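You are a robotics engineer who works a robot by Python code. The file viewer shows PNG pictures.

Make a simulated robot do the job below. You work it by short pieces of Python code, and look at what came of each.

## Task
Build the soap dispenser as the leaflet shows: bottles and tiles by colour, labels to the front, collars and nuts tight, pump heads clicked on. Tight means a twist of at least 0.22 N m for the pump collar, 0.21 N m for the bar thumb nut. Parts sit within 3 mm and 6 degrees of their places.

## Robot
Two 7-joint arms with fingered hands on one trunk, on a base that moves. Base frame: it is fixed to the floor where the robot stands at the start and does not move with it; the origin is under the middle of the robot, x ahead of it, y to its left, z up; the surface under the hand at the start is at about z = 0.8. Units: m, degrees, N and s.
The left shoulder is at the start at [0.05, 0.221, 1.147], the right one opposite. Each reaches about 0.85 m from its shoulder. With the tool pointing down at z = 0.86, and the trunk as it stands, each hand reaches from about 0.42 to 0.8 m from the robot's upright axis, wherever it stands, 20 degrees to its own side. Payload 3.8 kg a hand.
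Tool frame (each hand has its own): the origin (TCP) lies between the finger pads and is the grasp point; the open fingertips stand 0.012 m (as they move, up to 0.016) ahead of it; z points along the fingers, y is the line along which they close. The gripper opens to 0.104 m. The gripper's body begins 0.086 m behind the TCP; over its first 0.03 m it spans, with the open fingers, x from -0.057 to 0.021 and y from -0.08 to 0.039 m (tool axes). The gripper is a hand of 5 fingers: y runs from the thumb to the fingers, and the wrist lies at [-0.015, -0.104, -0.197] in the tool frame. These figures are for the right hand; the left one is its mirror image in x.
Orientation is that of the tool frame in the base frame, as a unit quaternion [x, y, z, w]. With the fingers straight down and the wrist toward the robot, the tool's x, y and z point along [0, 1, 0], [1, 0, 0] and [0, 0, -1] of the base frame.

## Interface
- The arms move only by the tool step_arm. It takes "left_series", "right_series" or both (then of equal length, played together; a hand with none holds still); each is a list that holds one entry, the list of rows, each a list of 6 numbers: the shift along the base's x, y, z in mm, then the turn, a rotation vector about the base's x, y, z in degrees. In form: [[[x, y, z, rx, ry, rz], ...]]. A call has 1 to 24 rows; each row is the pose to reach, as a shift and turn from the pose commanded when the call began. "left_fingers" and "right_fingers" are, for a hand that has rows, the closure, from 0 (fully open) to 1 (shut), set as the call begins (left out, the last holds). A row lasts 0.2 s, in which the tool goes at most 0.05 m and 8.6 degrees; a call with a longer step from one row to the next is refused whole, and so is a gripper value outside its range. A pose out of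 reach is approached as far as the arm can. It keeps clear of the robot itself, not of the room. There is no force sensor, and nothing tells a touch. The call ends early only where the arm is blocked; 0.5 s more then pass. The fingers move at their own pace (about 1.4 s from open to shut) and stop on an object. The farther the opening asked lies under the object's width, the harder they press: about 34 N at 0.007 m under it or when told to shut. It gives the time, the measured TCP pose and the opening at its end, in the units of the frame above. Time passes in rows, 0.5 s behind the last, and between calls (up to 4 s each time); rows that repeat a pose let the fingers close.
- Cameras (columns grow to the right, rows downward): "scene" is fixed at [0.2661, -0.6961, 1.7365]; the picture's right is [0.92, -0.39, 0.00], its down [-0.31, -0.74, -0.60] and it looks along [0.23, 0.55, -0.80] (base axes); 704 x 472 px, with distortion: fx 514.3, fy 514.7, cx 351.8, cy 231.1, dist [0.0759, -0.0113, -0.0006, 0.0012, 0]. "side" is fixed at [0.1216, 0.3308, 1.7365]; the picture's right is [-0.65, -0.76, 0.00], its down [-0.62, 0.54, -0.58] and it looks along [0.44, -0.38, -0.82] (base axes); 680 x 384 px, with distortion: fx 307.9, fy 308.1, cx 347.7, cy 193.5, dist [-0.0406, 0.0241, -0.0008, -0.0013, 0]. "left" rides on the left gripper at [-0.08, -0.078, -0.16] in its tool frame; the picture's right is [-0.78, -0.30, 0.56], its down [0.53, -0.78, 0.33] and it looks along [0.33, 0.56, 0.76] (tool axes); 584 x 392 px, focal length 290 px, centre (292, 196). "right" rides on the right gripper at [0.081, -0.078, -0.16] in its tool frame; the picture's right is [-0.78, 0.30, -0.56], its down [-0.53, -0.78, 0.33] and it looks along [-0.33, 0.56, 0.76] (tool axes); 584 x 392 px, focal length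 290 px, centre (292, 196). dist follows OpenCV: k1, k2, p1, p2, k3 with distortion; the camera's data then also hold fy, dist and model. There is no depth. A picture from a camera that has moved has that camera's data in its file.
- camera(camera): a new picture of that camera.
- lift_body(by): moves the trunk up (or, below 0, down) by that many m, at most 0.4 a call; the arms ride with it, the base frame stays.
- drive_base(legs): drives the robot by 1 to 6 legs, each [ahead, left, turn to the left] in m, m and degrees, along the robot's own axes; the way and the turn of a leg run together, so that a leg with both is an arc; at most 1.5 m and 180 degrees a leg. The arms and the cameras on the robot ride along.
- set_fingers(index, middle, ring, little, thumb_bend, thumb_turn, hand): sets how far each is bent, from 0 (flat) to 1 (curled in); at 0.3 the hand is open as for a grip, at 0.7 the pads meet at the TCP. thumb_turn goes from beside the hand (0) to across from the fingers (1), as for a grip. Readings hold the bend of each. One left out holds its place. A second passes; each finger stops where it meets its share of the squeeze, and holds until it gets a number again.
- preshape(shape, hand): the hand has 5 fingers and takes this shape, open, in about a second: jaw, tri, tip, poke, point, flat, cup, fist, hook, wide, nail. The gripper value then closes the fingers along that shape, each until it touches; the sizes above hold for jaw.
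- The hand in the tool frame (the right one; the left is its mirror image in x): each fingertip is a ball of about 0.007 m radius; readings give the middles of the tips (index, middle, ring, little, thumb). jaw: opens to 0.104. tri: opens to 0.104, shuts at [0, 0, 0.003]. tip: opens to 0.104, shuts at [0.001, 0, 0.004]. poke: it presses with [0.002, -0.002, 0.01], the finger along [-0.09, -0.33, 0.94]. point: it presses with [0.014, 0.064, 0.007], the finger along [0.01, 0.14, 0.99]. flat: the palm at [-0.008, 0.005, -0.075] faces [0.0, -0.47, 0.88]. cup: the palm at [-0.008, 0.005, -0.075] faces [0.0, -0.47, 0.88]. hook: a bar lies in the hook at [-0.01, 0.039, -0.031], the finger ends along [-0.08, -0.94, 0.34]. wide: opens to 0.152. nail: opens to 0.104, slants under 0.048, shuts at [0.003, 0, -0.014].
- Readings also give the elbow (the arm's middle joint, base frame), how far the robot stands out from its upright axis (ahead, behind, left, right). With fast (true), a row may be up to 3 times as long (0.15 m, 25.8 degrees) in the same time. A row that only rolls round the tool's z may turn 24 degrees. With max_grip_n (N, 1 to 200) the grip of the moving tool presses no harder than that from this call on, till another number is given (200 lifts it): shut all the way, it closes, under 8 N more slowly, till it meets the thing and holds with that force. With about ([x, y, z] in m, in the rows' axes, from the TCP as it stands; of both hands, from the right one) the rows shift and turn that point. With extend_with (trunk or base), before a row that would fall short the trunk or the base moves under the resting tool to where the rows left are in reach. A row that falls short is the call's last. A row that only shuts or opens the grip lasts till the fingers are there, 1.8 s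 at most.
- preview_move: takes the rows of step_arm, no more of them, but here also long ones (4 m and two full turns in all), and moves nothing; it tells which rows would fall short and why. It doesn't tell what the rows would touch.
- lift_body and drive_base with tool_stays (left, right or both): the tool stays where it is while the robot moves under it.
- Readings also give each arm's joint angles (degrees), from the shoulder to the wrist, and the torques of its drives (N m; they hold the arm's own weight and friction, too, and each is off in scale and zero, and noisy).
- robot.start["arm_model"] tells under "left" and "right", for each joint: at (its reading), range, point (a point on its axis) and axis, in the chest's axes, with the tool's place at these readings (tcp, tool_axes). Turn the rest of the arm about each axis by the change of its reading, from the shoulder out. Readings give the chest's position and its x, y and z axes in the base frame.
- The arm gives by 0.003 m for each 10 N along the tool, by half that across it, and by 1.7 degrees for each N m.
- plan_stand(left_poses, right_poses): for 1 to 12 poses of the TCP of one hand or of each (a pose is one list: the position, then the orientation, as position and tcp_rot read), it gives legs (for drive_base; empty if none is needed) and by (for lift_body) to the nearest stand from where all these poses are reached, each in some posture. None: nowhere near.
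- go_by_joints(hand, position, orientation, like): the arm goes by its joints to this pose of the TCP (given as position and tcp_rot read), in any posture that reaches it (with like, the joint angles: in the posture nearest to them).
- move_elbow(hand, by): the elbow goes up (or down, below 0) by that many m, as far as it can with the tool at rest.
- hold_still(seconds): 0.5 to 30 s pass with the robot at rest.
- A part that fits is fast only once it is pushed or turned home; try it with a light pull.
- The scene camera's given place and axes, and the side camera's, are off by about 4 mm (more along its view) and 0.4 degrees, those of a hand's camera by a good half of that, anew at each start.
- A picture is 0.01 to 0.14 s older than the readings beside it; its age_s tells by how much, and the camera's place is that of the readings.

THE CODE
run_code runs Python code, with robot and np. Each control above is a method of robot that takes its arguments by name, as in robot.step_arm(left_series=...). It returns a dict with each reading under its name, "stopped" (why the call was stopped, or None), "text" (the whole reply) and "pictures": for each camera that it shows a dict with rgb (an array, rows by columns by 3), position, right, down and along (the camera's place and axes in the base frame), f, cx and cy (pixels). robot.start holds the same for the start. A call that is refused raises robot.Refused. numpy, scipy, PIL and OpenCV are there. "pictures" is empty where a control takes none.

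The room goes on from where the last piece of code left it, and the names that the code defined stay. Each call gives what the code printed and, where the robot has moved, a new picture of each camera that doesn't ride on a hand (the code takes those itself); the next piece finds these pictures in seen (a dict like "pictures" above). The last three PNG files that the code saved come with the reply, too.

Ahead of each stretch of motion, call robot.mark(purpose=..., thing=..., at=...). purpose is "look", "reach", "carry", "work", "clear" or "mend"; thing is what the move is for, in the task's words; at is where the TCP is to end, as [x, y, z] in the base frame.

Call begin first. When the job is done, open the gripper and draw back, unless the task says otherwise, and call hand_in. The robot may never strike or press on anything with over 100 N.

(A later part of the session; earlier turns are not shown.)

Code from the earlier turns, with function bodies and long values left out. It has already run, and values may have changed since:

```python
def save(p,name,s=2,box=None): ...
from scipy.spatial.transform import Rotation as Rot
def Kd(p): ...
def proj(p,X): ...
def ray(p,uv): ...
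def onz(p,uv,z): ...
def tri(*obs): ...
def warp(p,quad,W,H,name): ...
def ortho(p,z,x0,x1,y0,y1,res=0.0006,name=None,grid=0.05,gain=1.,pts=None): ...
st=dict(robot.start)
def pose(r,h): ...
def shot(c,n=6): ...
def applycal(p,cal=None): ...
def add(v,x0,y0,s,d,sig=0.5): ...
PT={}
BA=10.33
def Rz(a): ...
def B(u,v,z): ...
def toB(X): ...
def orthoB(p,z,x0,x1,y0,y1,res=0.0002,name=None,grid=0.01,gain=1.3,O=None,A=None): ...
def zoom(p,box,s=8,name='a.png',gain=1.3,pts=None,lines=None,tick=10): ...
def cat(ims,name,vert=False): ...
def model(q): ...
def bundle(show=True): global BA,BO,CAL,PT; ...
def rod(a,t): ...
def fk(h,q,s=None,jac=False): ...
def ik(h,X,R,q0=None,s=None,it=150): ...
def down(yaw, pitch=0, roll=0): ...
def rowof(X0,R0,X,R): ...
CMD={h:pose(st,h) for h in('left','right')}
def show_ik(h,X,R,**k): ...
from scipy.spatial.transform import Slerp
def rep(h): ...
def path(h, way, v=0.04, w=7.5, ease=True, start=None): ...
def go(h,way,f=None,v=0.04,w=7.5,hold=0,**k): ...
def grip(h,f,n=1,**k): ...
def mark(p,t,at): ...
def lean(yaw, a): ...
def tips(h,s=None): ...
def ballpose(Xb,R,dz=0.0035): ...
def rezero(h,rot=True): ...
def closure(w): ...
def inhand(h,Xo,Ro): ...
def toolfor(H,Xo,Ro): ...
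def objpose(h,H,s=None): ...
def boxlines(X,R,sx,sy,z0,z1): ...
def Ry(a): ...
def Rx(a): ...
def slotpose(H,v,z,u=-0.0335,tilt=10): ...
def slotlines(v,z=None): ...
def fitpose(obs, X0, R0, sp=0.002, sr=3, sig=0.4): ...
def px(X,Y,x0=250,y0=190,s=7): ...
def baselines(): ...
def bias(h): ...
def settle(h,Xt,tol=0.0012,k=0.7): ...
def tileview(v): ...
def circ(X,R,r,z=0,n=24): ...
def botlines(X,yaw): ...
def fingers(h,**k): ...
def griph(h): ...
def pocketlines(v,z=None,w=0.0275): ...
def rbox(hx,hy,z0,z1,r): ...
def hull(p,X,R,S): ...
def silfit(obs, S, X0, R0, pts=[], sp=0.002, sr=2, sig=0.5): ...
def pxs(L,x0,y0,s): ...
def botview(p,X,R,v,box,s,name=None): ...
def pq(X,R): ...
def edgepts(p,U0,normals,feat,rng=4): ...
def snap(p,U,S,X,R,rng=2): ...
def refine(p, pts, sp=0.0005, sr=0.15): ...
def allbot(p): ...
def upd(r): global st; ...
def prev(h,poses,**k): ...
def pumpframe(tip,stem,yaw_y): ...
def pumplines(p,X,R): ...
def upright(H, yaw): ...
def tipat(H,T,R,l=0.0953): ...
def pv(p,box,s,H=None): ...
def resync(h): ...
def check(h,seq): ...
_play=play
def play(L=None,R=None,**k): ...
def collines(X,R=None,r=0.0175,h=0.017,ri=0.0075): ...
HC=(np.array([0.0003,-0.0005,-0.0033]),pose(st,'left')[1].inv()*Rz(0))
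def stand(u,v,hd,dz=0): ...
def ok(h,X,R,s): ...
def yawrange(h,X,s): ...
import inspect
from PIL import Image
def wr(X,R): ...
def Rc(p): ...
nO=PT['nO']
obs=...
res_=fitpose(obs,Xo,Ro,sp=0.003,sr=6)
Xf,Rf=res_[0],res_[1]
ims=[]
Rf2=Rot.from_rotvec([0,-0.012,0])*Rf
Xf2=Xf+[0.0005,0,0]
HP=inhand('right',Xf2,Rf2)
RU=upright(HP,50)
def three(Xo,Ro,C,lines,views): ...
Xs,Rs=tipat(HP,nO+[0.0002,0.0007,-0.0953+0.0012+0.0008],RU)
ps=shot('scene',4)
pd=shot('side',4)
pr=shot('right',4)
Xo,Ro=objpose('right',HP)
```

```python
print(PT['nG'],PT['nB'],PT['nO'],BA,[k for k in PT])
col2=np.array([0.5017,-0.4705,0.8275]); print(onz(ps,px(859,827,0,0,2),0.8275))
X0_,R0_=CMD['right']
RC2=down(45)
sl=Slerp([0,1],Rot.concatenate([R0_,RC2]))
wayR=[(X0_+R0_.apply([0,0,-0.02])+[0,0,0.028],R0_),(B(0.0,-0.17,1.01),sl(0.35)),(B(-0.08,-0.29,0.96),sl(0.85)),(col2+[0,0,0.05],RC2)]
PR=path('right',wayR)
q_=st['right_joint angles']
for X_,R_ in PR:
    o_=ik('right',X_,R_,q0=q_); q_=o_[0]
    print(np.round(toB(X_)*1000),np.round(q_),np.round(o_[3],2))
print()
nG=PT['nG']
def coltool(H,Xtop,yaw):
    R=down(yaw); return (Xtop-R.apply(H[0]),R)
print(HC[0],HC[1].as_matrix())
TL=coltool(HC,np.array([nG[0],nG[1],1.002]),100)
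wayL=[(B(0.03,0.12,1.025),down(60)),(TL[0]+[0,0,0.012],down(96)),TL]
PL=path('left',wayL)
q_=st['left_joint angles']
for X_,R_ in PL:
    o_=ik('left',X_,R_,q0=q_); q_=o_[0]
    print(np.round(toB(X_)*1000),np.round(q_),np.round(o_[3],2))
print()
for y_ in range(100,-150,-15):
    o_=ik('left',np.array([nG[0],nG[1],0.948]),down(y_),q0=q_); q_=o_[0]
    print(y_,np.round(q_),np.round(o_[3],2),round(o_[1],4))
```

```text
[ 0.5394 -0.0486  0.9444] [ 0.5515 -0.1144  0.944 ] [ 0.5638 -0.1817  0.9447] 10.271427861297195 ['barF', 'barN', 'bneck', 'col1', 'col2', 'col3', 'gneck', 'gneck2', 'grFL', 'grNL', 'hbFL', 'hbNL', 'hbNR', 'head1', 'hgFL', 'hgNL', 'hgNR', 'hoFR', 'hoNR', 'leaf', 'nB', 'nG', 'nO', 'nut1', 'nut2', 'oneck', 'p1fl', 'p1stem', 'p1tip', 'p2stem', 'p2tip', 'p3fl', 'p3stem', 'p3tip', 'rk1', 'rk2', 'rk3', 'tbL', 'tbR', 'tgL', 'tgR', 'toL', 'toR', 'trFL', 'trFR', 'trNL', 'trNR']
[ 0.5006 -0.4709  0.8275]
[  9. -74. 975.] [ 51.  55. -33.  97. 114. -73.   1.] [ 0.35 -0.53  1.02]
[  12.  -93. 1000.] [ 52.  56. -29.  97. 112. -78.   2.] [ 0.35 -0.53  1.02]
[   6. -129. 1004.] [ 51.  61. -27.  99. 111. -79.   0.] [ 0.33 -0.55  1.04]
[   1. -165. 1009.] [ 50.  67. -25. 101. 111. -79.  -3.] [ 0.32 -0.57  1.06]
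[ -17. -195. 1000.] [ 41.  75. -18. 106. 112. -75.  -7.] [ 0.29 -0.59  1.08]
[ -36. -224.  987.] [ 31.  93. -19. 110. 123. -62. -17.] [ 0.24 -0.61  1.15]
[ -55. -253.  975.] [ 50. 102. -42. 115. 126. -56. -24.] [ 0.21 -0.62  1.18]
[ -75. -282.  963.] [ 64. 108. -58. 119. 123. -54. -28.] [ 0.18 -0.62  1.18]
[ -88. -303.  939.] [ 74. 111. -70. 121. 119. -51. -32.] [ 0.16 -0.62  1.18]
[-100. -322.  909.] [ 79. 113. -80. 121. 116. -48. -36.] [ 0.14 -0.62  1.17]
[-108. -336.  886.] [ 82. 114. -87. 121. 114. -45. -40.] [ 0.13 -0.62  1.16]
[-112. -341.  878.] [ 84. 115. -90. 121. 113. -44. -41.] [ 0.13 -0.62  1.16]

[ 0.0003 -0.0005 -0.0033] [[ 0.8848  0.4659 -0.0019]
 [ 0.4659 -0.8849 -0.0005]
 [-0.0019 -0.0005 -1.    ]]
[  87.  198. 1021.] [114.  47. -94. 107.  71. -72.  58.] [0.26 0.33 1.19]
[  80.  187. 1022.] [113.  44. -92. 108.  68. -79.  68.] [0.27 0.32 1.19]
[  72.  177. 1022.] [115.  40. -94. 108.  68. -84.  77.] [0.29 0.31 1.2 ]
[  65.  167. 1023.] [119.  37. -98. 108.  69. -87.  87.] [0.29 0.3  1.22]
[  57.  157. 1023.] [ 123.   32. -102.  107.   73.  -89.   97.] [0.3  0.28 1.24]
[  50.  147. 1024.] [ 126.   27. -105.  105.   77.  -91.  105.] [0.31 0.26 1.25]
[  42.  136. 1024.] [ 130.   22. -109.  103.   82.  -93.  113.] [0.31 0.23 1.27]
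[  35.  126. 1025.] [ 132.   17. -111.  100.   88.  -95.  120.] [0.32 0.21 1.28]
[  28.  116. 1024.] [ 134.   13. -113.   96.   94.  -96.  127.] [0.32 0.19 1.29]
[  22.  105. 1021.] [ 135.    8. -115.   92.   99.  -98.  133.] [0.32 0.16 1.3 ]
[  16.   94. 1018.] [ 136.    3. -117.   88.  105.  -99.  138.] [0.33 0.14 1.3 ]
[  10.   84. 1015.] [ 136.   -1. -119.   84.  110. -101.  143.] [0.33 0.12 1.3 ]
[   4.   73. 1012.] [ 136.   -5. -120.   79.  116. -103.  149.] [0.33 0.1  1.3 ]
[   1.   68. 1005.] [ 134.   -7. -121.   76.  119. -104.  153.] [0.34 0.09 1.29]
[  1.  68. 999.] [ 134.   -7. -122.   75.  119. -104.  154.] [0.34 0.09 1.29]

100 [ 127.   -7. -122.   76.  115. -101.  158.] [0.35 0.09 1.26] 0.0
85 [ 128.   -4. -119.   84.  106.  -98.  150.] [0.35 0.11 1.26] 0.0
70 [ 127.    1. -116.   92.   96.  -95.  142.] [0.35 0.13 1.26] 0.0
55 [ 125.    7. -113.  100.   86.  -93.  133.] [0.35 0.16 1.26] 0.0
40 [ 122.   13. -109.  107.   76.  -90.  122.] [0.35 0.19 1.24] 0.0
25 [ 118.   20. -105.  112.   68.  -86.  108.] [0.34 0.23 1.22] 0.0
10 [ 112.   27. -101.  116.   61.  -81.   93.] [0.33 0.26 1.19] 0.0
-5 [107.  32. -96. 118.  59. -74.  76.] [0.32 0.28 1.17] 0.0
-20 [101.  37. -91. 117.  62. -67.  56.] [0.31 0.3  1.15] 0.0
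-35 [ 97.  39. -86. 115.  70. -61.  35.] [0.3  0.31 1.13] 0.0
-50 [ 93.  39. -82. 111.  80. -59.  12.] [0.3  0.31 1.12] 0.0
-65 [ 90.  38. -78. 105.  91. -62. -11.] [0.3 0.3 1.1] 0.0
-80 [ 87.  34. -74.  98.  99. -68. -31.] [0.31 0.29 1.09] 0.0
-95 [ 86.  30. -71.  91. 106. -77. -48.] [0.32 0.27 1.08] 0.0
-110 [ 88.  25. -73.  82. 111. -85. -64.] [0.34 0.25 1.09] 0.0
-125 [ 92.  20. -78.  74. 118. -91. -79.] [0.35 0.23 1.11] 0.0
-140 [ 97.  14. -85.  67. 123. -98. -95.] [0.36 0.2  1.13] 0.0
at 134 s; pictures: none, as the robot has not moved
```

```python
mark('clear','pump in the orange bottle',col2+[0,0,0.05])
grip('right',0.68)
RC2=down(12)
sl=Slerp([0,1],Rot.concatenate([R0_,RC2]))
wayR=[(X0_+R0_.apply([0,0,-0.02])+[0,0,0.028],R0_),(B(0.0,-0.17,1.01),sl(0.3)),(B(-0.08,-0.29,0.96),sl(0.85)),(col2+[0,0,0.05],RC2)]
PR=path('right',wayR)
TL=coltool(HC,np.array([nG[0],nG[1],1.002]),85)
wayL=[(B(0.03,0.12,1.025),down(52)),(TL[0]+[0,0,0.012],down(82)),TL]
PL=path('left',wayL)
print(len(PL),len(PR))
n_=max(len(PL)+2,len(PR))
PL=[CMD['left']]*(n_-len(PL))+PL; PR=PR+[PR[-1]]*(n_-len(PR))
mark('carry','collar onto the green bottle',TL[0]-[0,0,0.05])
play(L=PL,R=PR)
ps=shot('scene',4); pd=shot('side',4); pl=shot('left',4); pr=shot('right',3)
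Xo,Ro=objpose('left',HC)
I_=Rot.identity()
three(Xo,Ro,Xo+[0,0,-0.03],lambda p_:collines(Xo,Ro)+pumplines(p_,nG+[0,0,0.0012],I_),((ps,10,(24,38)),(pd,14,(18,27)),(pl,6,(52,64))))
print((Xo-nG)*1000)
```

```text
right t 135.5 B [  5.7 -68.2 954. ] err [ 0.5  0.9 -2. ] [-0.3 -0.2 -0.1] open 0.0325 q [52.1, 58.4, -39.2, 98.5, 116.2, -68.0, -1.3] tq [8.73, 6.13, 9.47, 4.67, 0.62, 0.82, 0.16]
13 12
left t 138.9 B [  0.2  66.8 998. ] err [-0.5 -1.  -0.7] [ 0.2  0.1 -0. ] open 0.0258 q [128.1, -0.7, -111.5, 83.2, 103.5, -106.6, 148.0] tq [15.38, 2.89, 5.46, -3.82, -0.42, -0.59, -0.05]
right t 138.9 B [-112.8 -339.5  878.3] err [-1.1  1.4  0.8] [ 0.  -0.2  0.1] open 0.0326 q [44.0, 124.9, -63.4, 134.0, 73.9, -20.2, 31.9] tq [1.5, 8.91, 7.06, -1.13, -0.02, 0.87, 0.24]
[-0.4496 -1.0557 56.9192]
at 139 s; pictures: scene, side, a.png
```

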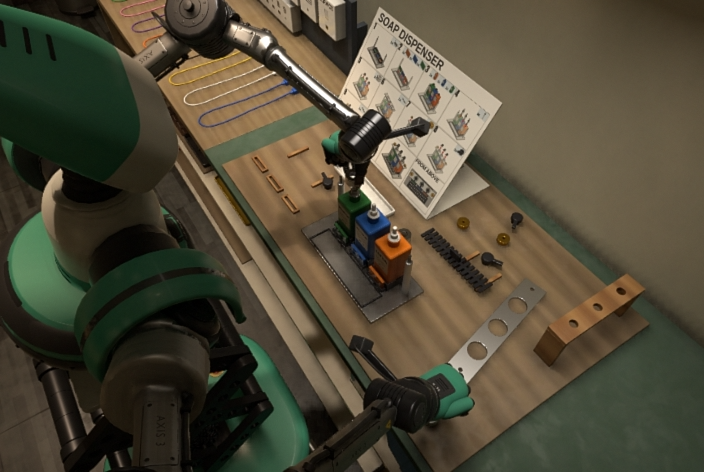

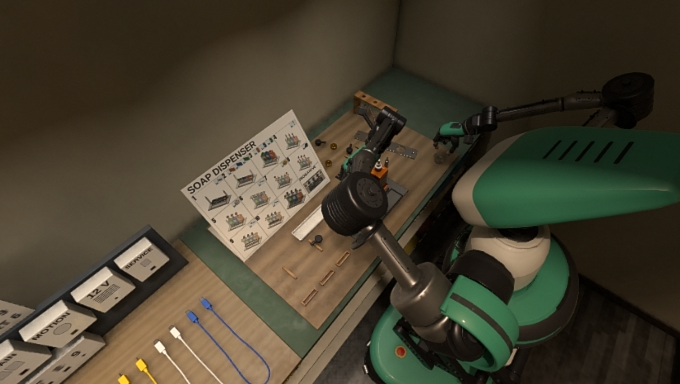

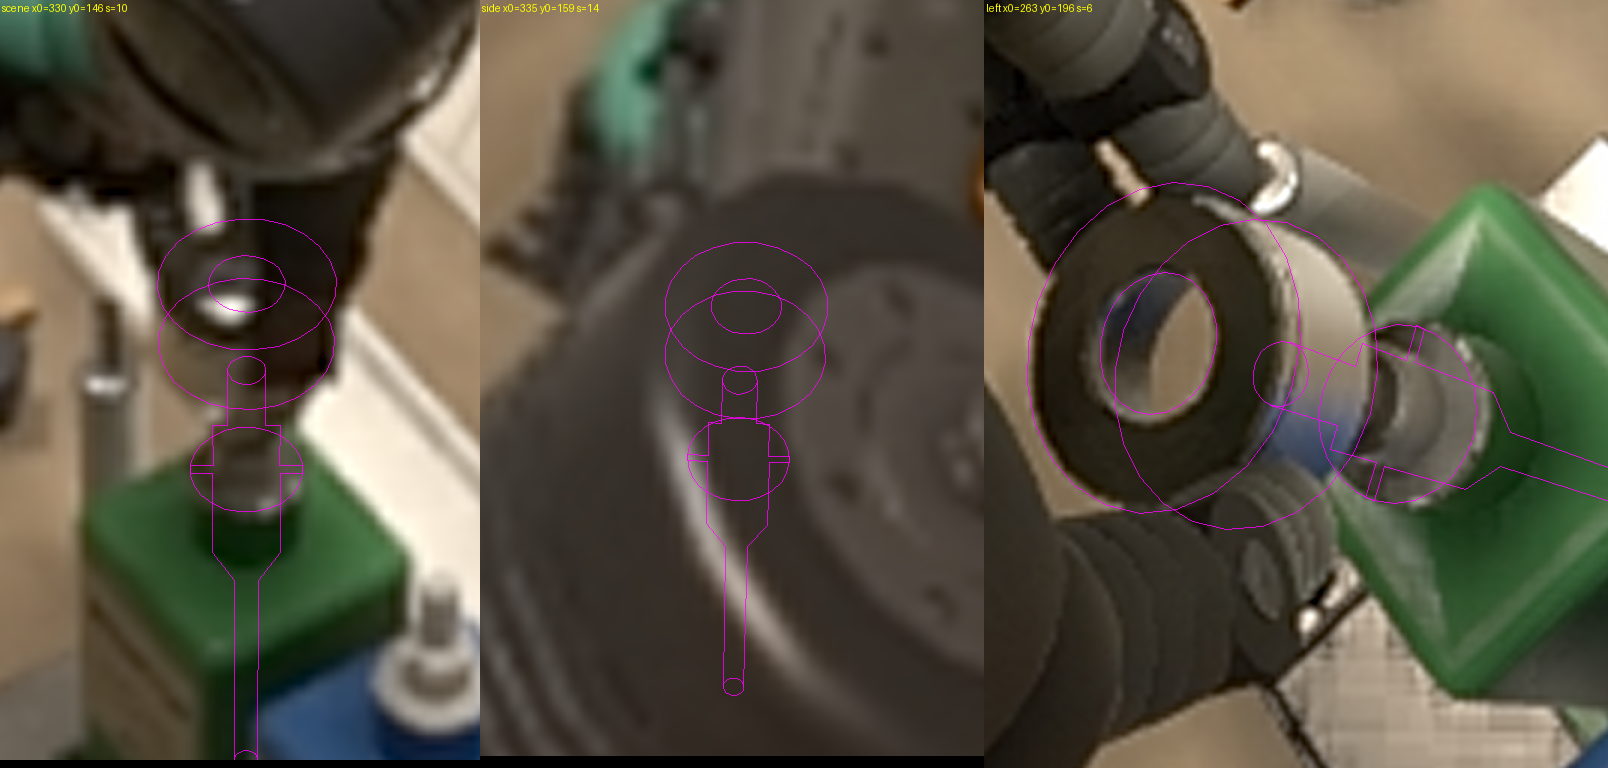

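```python
T1=coltool(HC,np.array([nG[0]+0.0003,nG[1]+0.0006,0.9735]),85)
go('left',[T1],v=0.012)
ps=shot('scene',4); pl=shot('left',4); pr=shot('right',3)
Xo,Ro=objpose('left',HC)
uv=np.array(proj(pl,Xo)).ravel()
a_=zoom(pl,(260,218,345,298),10,'a.png',gain=1.5,lines=collines(Xo,Ro)+[circ(nG+[0,0,0.0309],I_,0.0038)])
b_=zoom(pl,(260,218,345,298),10,'a.png',gain=1.5)
cat([a_,b_],'a.png')
Image.fromarray(np.clip(pr['rgb'],0,255).astype(np.uint8)).resize((1168,784),Image.LANCZOS).save('b.png')
print((Xo-nG)*1000)
```

```text
left t 140.0 B [  1.   68.2 968.3] err [-0.2 -0.1 -1.9] [ 0.2  0.2 -0. ] open 0.0258 q [125.3, -0.9, -113.0, 84.0, 101.6, -104.5, 149.4] tq [16.53, 2.83, 5.57, -2.94, -0.4, -0.52, 0.11]
[ 0.157   0.4441 27.2198]
at 140 s; pictures: scene, side, a.png, b.png
```

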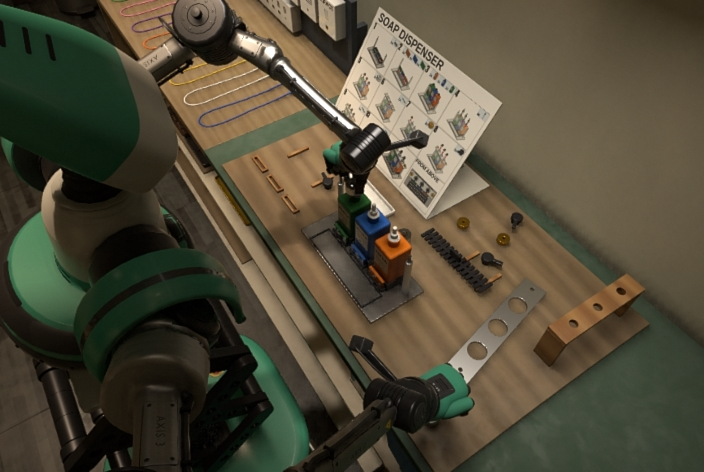

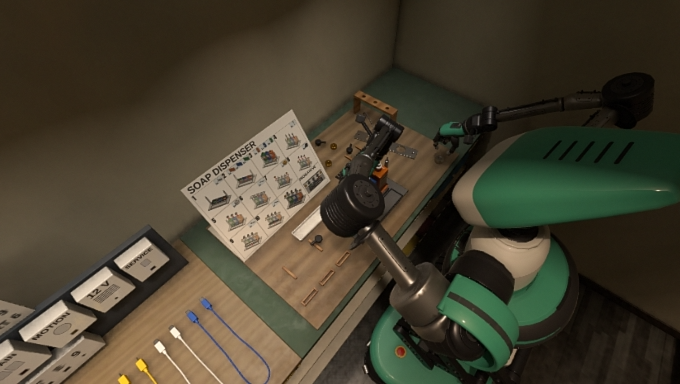

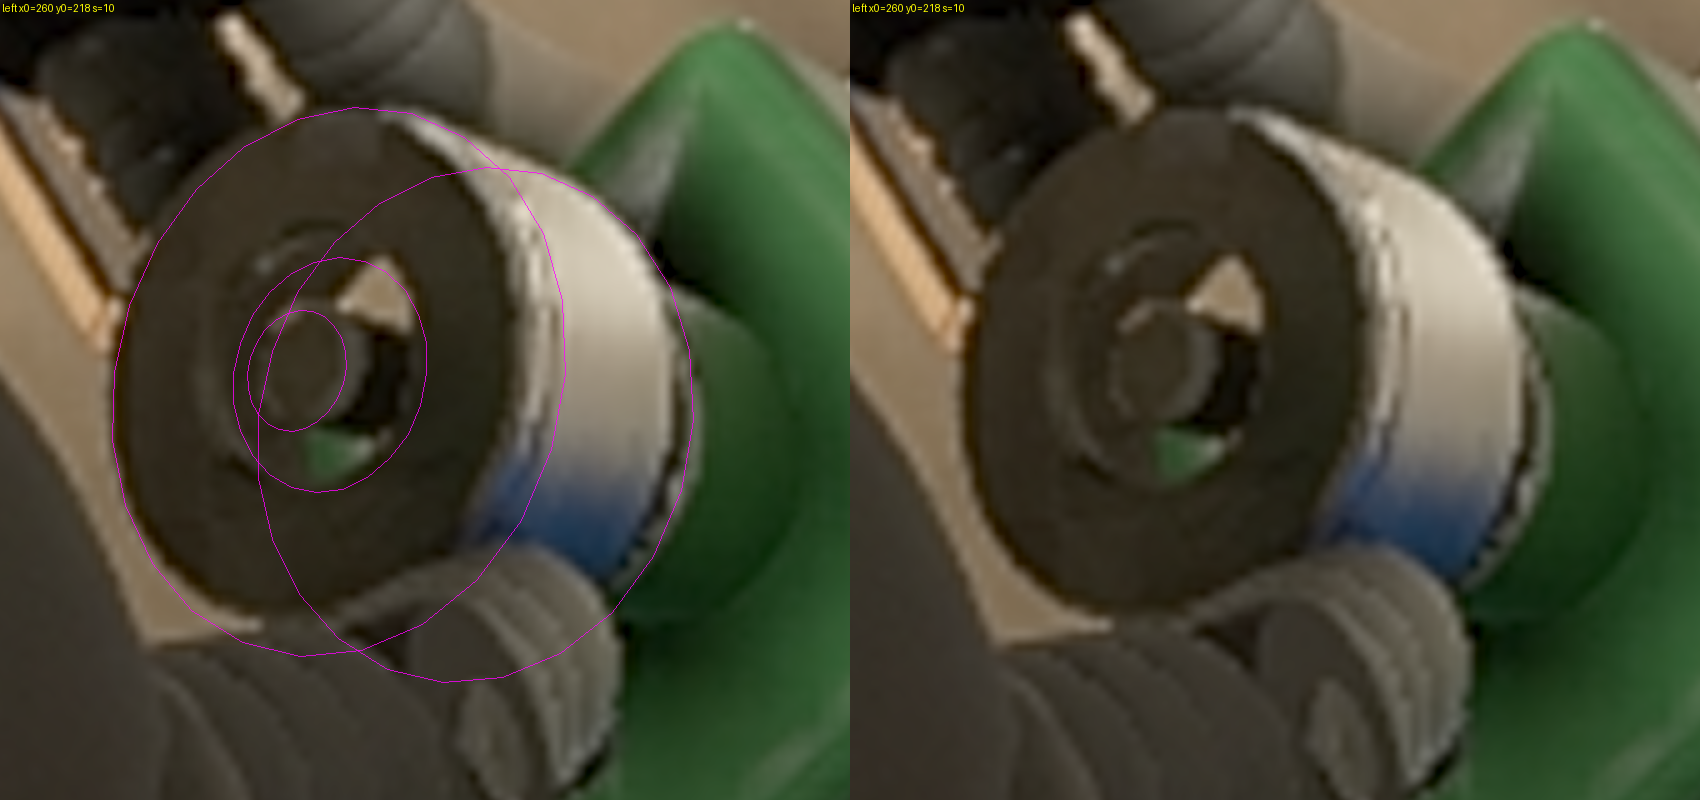

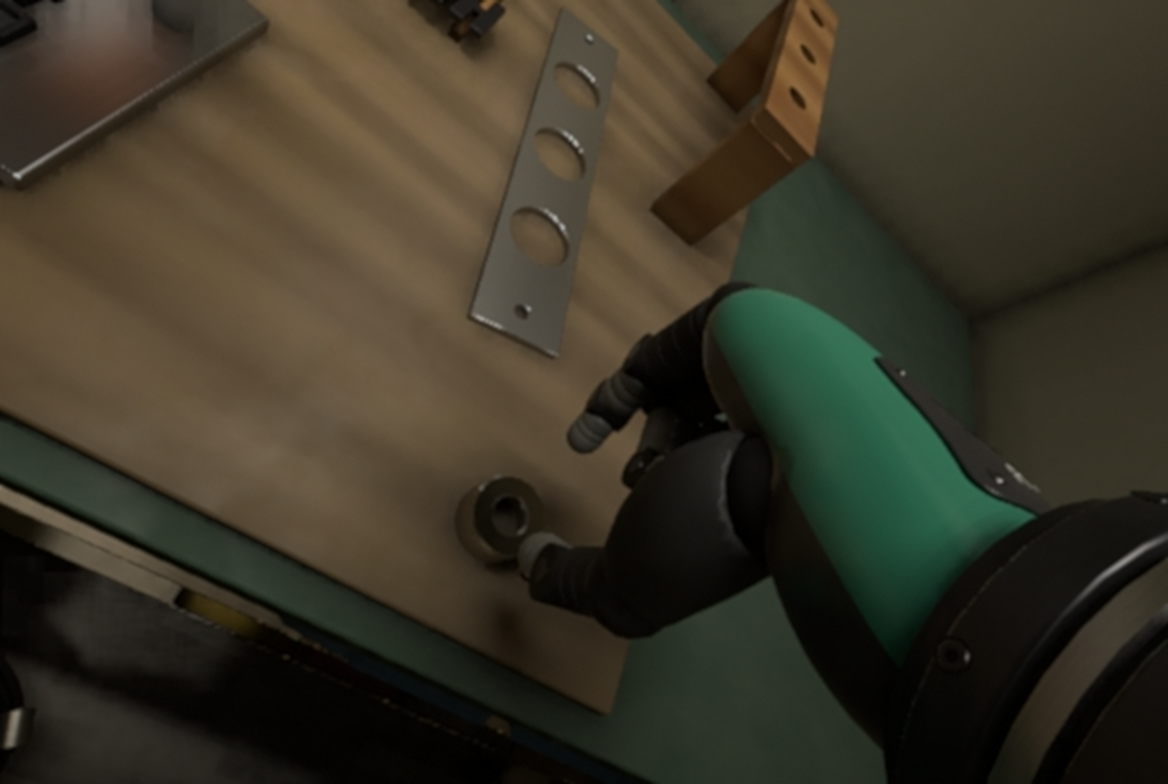

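```python
print(proj(pl,Xo), pl['position'], pl['raw'][0])
Xt_,Rt_=pose(st,'left')
print('cam in tool',Rt_.inv().apply(pl['position']-Xt_)*1000, Rt_.inv().apply(pl['raw'][0]-Xt_)*1000)
print('collar top on z', [np.round((onz(pl,px(311,358,260,218,10),z_)-nG)*1000,1) for z_ in (0.9706,0.9716,0.9726)])
print('stem top on z', [np.round((onz(pl,px(302,362,260,218,10),z_)-nG)*1000,1) for z_ in (0.973,0.974,0.9753)])
a_=zoom(ps,(334,165,374,215),16,'a.png',gain=2.0,lines=collines(Xo,Ro)+pumplines(ps,nG+[0,0,0.0012],I_))
b_=zoom(ps,(334,165,374,215),16,'a.png',gain=2.6)
cat([a_,b_],'a.png')
pts_=[nG+[0,0,0.0309],PT['nB']+[0,0,0.0309],nO+[0,0,0.0309]]
zoom(pl,(250,200,450,392),5,'b.png',gain=1.4,lines=sum([pumplines(pl,n_+[0,0,0.0012],I_) for n_ in (nG,PT['nB'],nO)],[])+[circ(np.array([nG[0],nG[1],0.9255]),I_,0.0115)]);
```

```text
[292.8291 255.3481] [ 0.6159 -0.1294  1.1252] [ 0.6144 -0.132   1.1276]
cam in tool [ -82.2407  -74.0801 -157.5698] [ -80.957   -76.8139 -159.9338]
collar top on z [array([-1.1,  2.6, 26.2]), array([-0.5,  2.1, 27.2]), array([-0. ,  1.5, 28.2])]
stem top on z [array([-0.6,  1.5, 28.6]), array([-0. ,  0.9, 29.6]), array([ 0.6,  0.2, 30.9])]
at 140 s; pictures: a.png, b.png
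```

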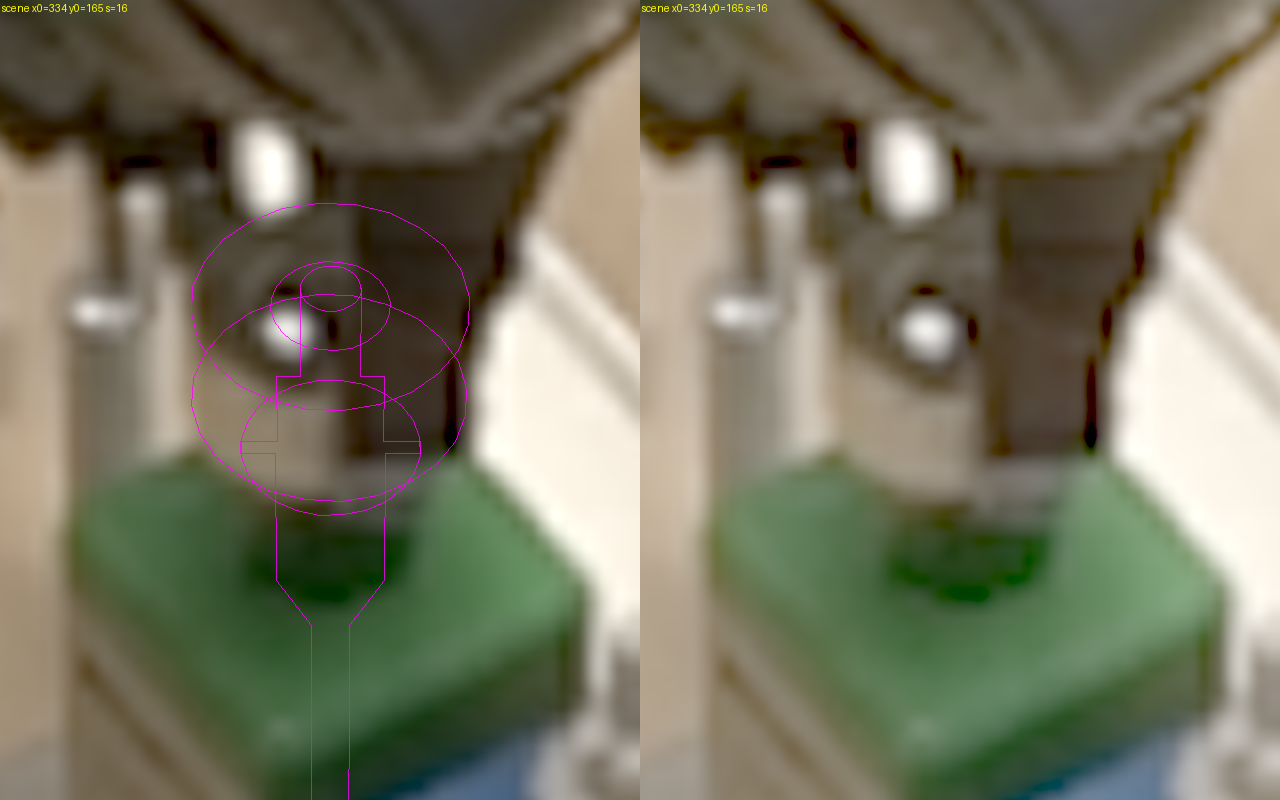

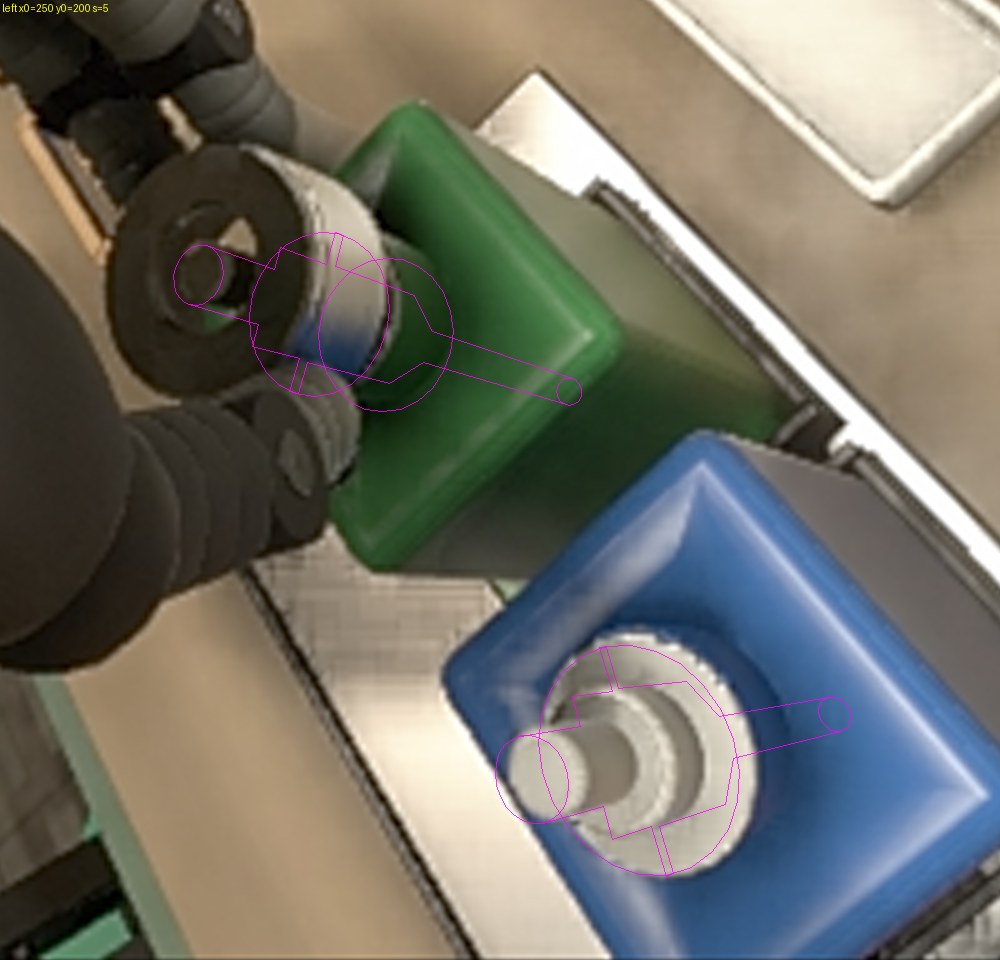

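```python
CG=np.array([nG[0]+0.0006,nG[1]-0.0003,0])
T2=coltool(HC,CG+[0,0,0.9545],85)
go('left',[coltool(HC,CG+[0,0,0.966],85),T2],v=0.005)
def lookcol(h,H,name='a.png',extra=[]):
    p_=shot(h,4); Xo,Ro=objpose(h,H)
    box=(255,210,350,305) if h=='left' else (235,210,330,305)
    a_=zoom(p_,box,8,name,gain=1.6,lines=collines(Xo,Ro)+extra)
    b_=zoom(p_,box,8,name,gain=1.6)
    cat([a_,b_],name); print('collar top',np.round(toB(Xo)*1000,1)); return p_
pl=lookcol('left',HC)
```

```text
left t 141.5 B [  2.8  67.6 954.5] err [1.3 0.6 3.3] [ 0.2 -0.  -0. ] open 0.0259 q [123.6, -1.4, -113.7, 83.8, 100.5, -103.4, 150.3] tq [13.14, 1.66, 3.69, -1.8, 0.4, -0.11, -0.04]
collar top [  2.4  67.2 957.8]
at 142 s; pictures: scene, side, a.png
```

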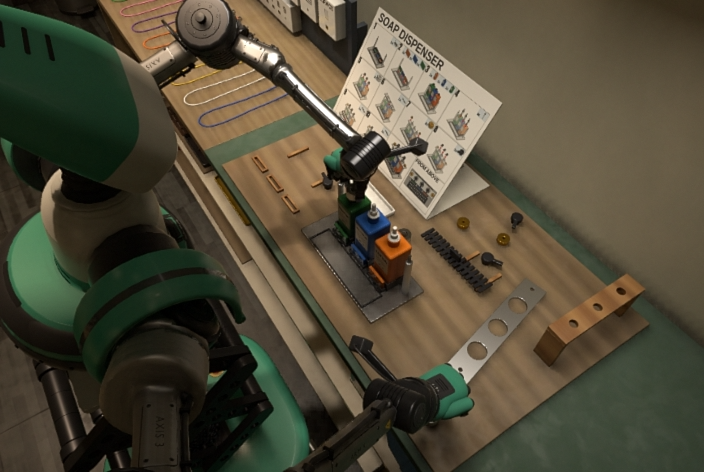

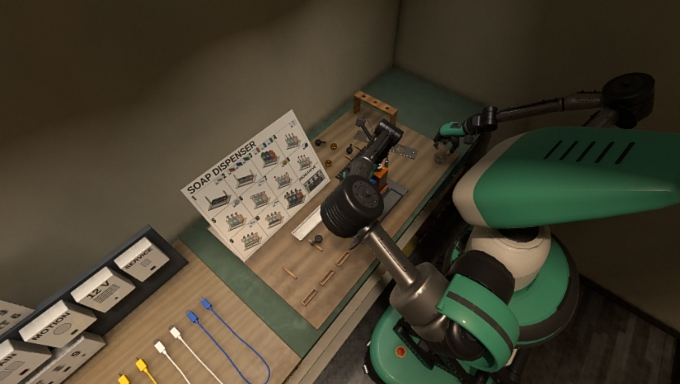

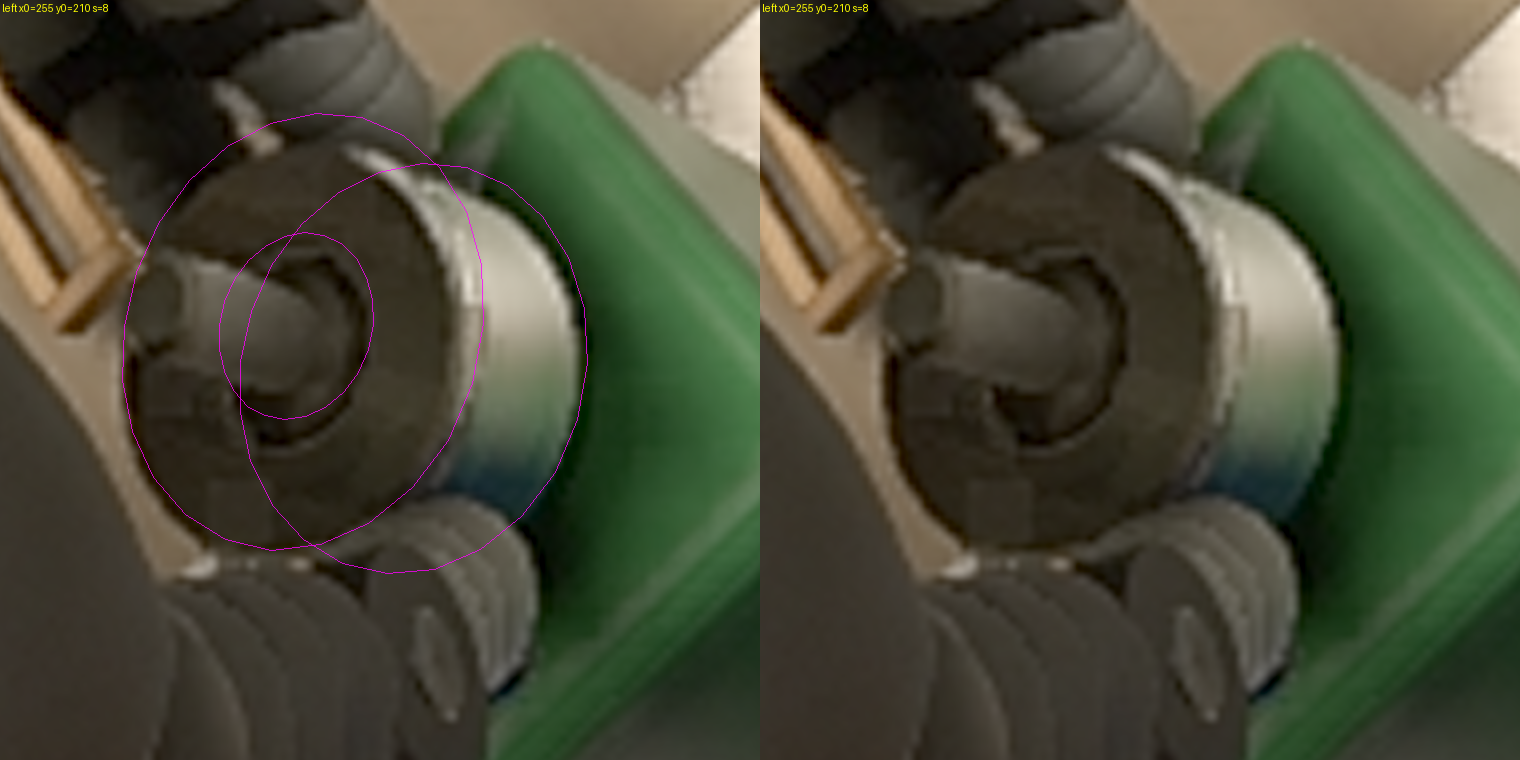

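```python
def stroke(h,C,z0,z1,y0,y1,step=11,H=None,ease=True):
    n=max(2,int(np.ceil(abs(y1-y0)/step))+(1 if ease else 0))
    w=np.ones(n); 
    if ease: w[0]=0.5; w[-1]=0.5
    s=np.cumsum(w)/w.sum()
    out=[]
    for a in s:
        R=down(y0+(y1-y0)*a); X=np.array([C[0],C[1],z0+(z1-z0)*a])
        if H is not None: X=X-R.apply([H[0][0],H[0][1],0])
        out.append((X,R))
    return out
zc=CMD['left'][0][2]; print(zc)
S_=stroke('left',CG,zc+0.0005,zc-0.0005,85,-25,step=11,H=HC)
mark('work','screw the collar on the green bottle',S_[-1][0])
try:
    play(L=S_)
except robot.Refused as e: print('refused',e)
pl=lookcol('left',HC)
```

```text
0.9512
left t 144.3 B [  1.5  66.3 953.7] err [ 0.4 -0.1  3. ] [ 0.  -0.3 -0.1] open 0.026 q [128.8, 32.1, -117.1, 116.7, 75.7, -45.4, 58.0] tq [13.0, -0.28, 5.02, -1.95, -0.22, 0.16, -0.04]
collar top [  1.3  66.8 957. ]
at 144 s; pictures: scene, side, a.png
```

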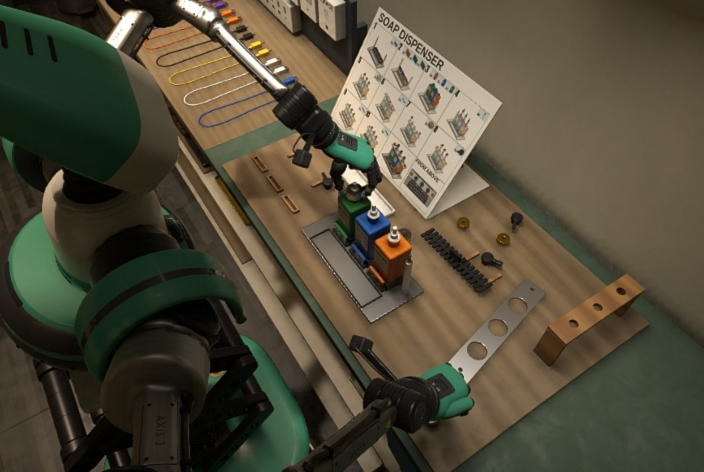

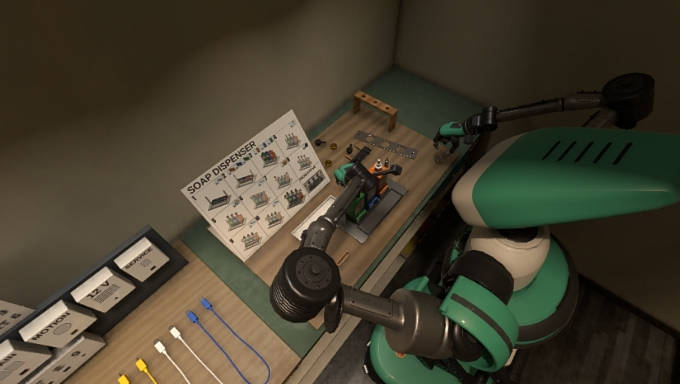

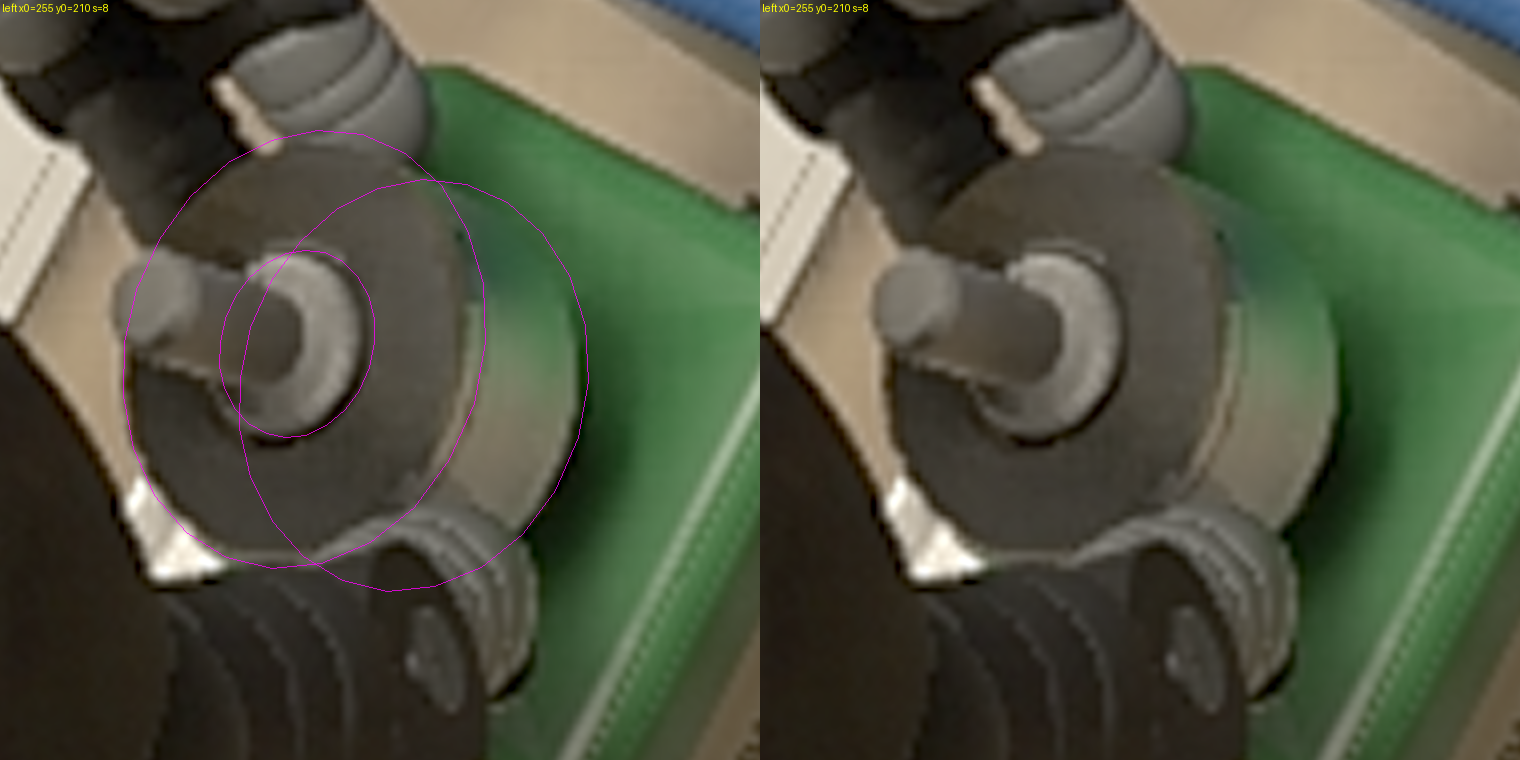

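```python
zc=CMD['left'][0][2]
S_=stroke('left',CG,zc+0.0005,zc-0.0002,-25,-135,step=14,H=HC)
play(L=S_)
print(st["left joints allow a turn about the tool's z of"])
pl=lookcol('left',HC)
```

```text
left t 146.4 B [  0.3  67.  952.5] err [-0.   0.1  2. ] [-0.4 -0.2  0.4] open 0.0263 q [102.5, 17.1, -92.9, 70.0, 131.0, -90.6, -92.5] tq [15.92, -0.91, 5.0, -0.74, 0.32, 0.25, -0.05]
[80.0, -270.0]
collar top [  0.9  67.  955.8]
at 146 s; pictures: scene, side, a.png
```

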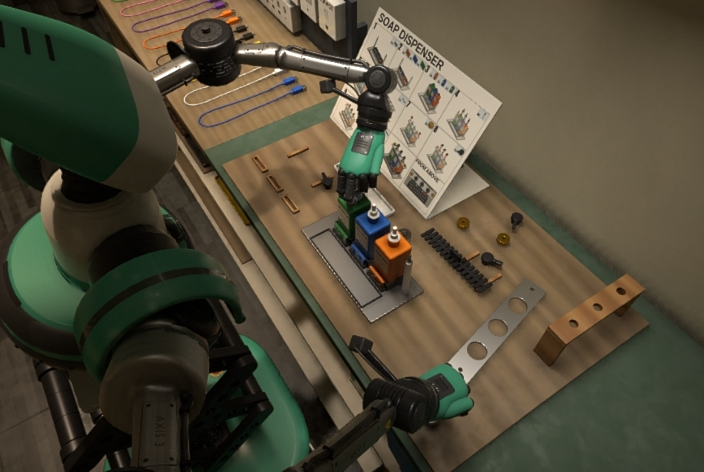

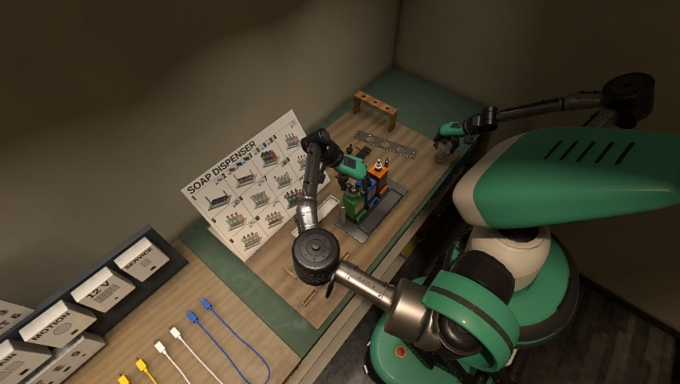

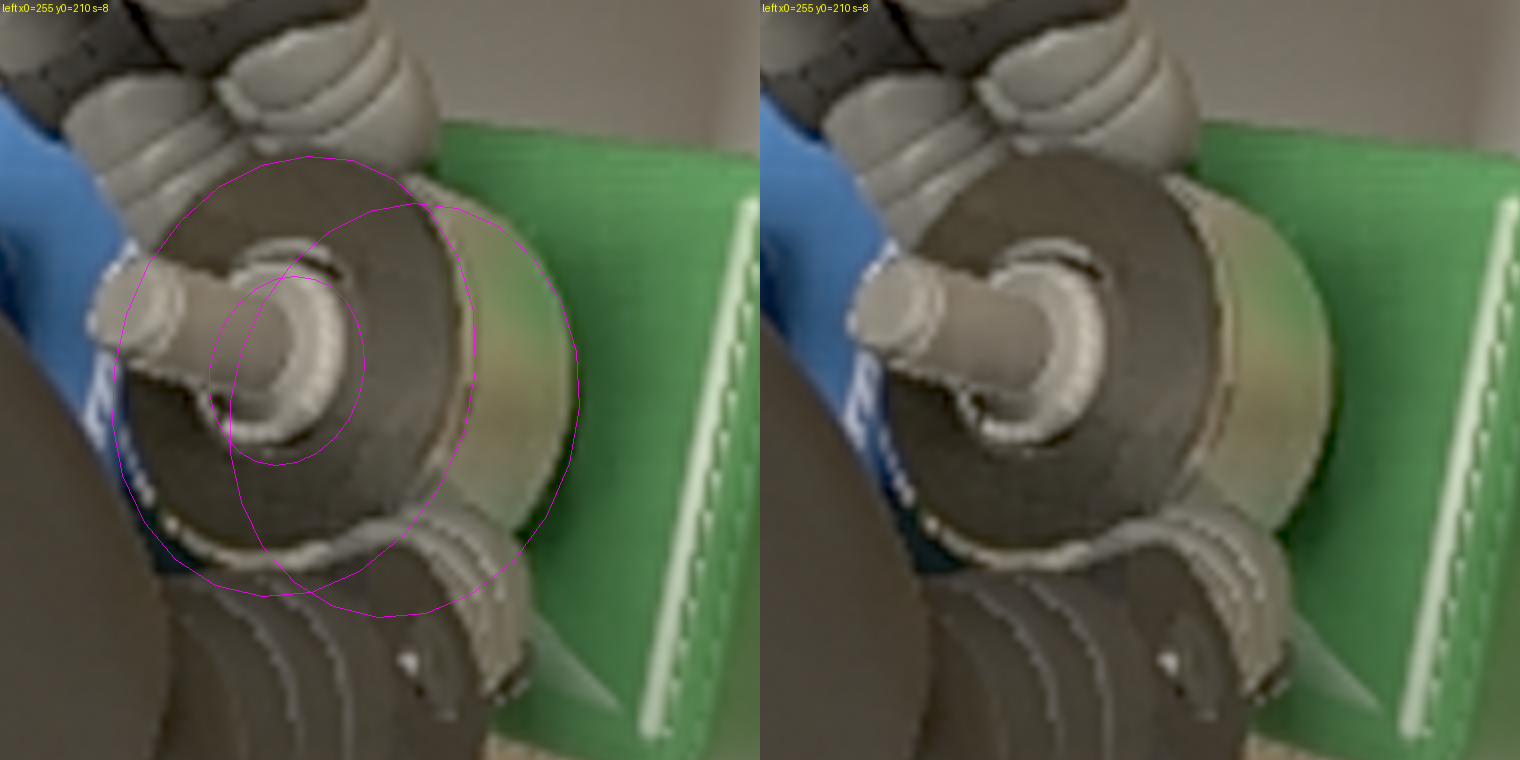

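```python
def regrip_turn(h,C,ztcp,y_back,y_to,y_now,dz,fopen=0.56,force=14,step=14,H=None):
    X_,R_=CMD[h]
    rows=[(X_,R_)]+stroke(h,C,X_[2]+0.001,ztcp,y_now,y_back,step=16,H=H)
    if h=='left': play(L=rows,lf=fopen)
    else: play(R=rows,rf=fopen)
    X_,R_=CMD[h]
    rows=[(X_,R_)]+stroke(h,C,ztcp,ztcp+dz,y_back,y_to,step=step,H=H)
    if h=='left': play(L=rows,lf=1.0,max_grip_n=force)
    else: play(R=rows,rf=1.0,max_grip_n=force)
X_,R_=CMD['left']
rows=[(X_,R_)]+stroke('left',CG,X_[2]+0.001,0.9518,-135,85,step=16,H=HC)
play(L=rows,lf=0.56)
print(st['left_fingertips'])
pl=lookcol('left',HC)
```

```text
Traceback (most recent call last):
  File "code103", line 12, in <module>
    play(L=rows,lf=0.56)
    ~~~~^^^^^^^^^^^^^^^^
  File "code73", line 13, in play
    if L and len(L)>1: check('left',L)
                       ~~~~~^^^^^^^^^^
  File "code73", line 9, in check
    if not t.startswith('every row'): raise RuntimeError('not moved: '+t)
                                      ^^^^^^^^^^^^^^^^^^^^^^^^^^^^^^^^^^^
RuntimeError: not moved: left hand would fall short: row 13, 14, 15, 16 (row 13: joint 6, 7 at its end (1 is at the shoulder); short by 0.001 m and 92.0 degrees; another posture of the arm reaches the last pose; with extend_with the robot looks for a place from which the rows are in reach)
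at 146 s; pictures: scene, side
```

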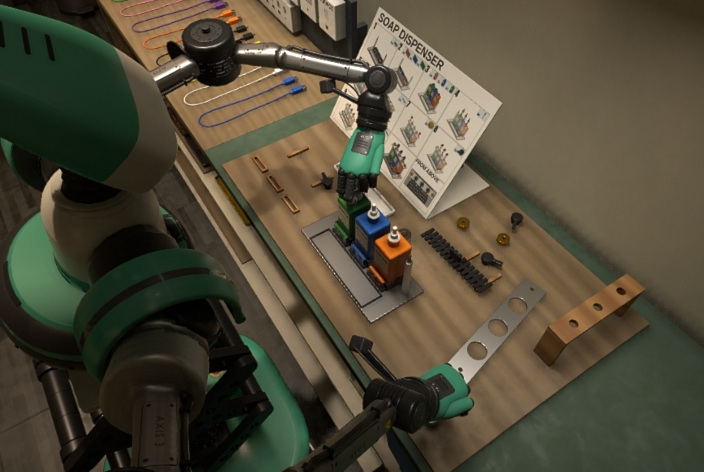

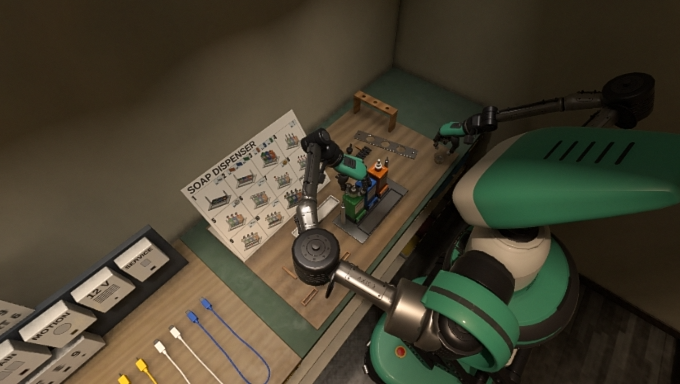

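```python
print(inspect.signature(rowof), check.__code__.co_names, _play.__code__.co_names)
_rowof0=rowof; _last=[np.zeros(3)]
def rowof(*a,**k):
    r_=list(_rowof0(*a,**k)); v=np.array(r_[3:6]); n=np.linalg.norm(v)
    if n>90:
        alt=v/n*(n-360)
        if np.linalg.norm(alt-_last[0])<30: v=alt
    _last[0]=v
    return [float(x) for x in r_[:3]]+[float(x) for x in v]
play(L=rows,lf=0.56)
print(st['left_fingertips'])
pl=lookcol('left',HC)
```

```text
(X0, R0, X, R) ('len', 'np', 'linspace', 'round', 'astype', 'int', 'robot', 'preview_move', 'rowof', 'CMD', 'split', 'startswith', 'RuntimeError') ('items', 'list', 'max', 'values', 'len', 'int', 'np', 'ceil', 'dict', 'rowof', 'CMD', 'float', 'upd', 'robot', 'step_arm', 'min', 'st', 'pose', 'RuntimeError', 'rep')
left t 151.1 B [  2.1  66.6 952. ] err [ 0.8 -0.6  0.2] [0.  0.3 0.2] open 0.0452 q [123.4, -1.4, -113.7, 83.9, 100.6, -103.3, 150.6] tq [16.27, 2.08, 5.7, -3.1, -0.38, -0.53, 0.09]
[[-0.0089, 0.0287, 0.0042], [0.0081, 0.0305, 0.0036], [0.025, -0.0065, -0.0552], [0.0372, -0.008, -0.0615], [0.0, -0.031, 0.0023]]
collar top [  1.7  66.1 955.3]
at 151 s; pictures: scene, side, a.png
```

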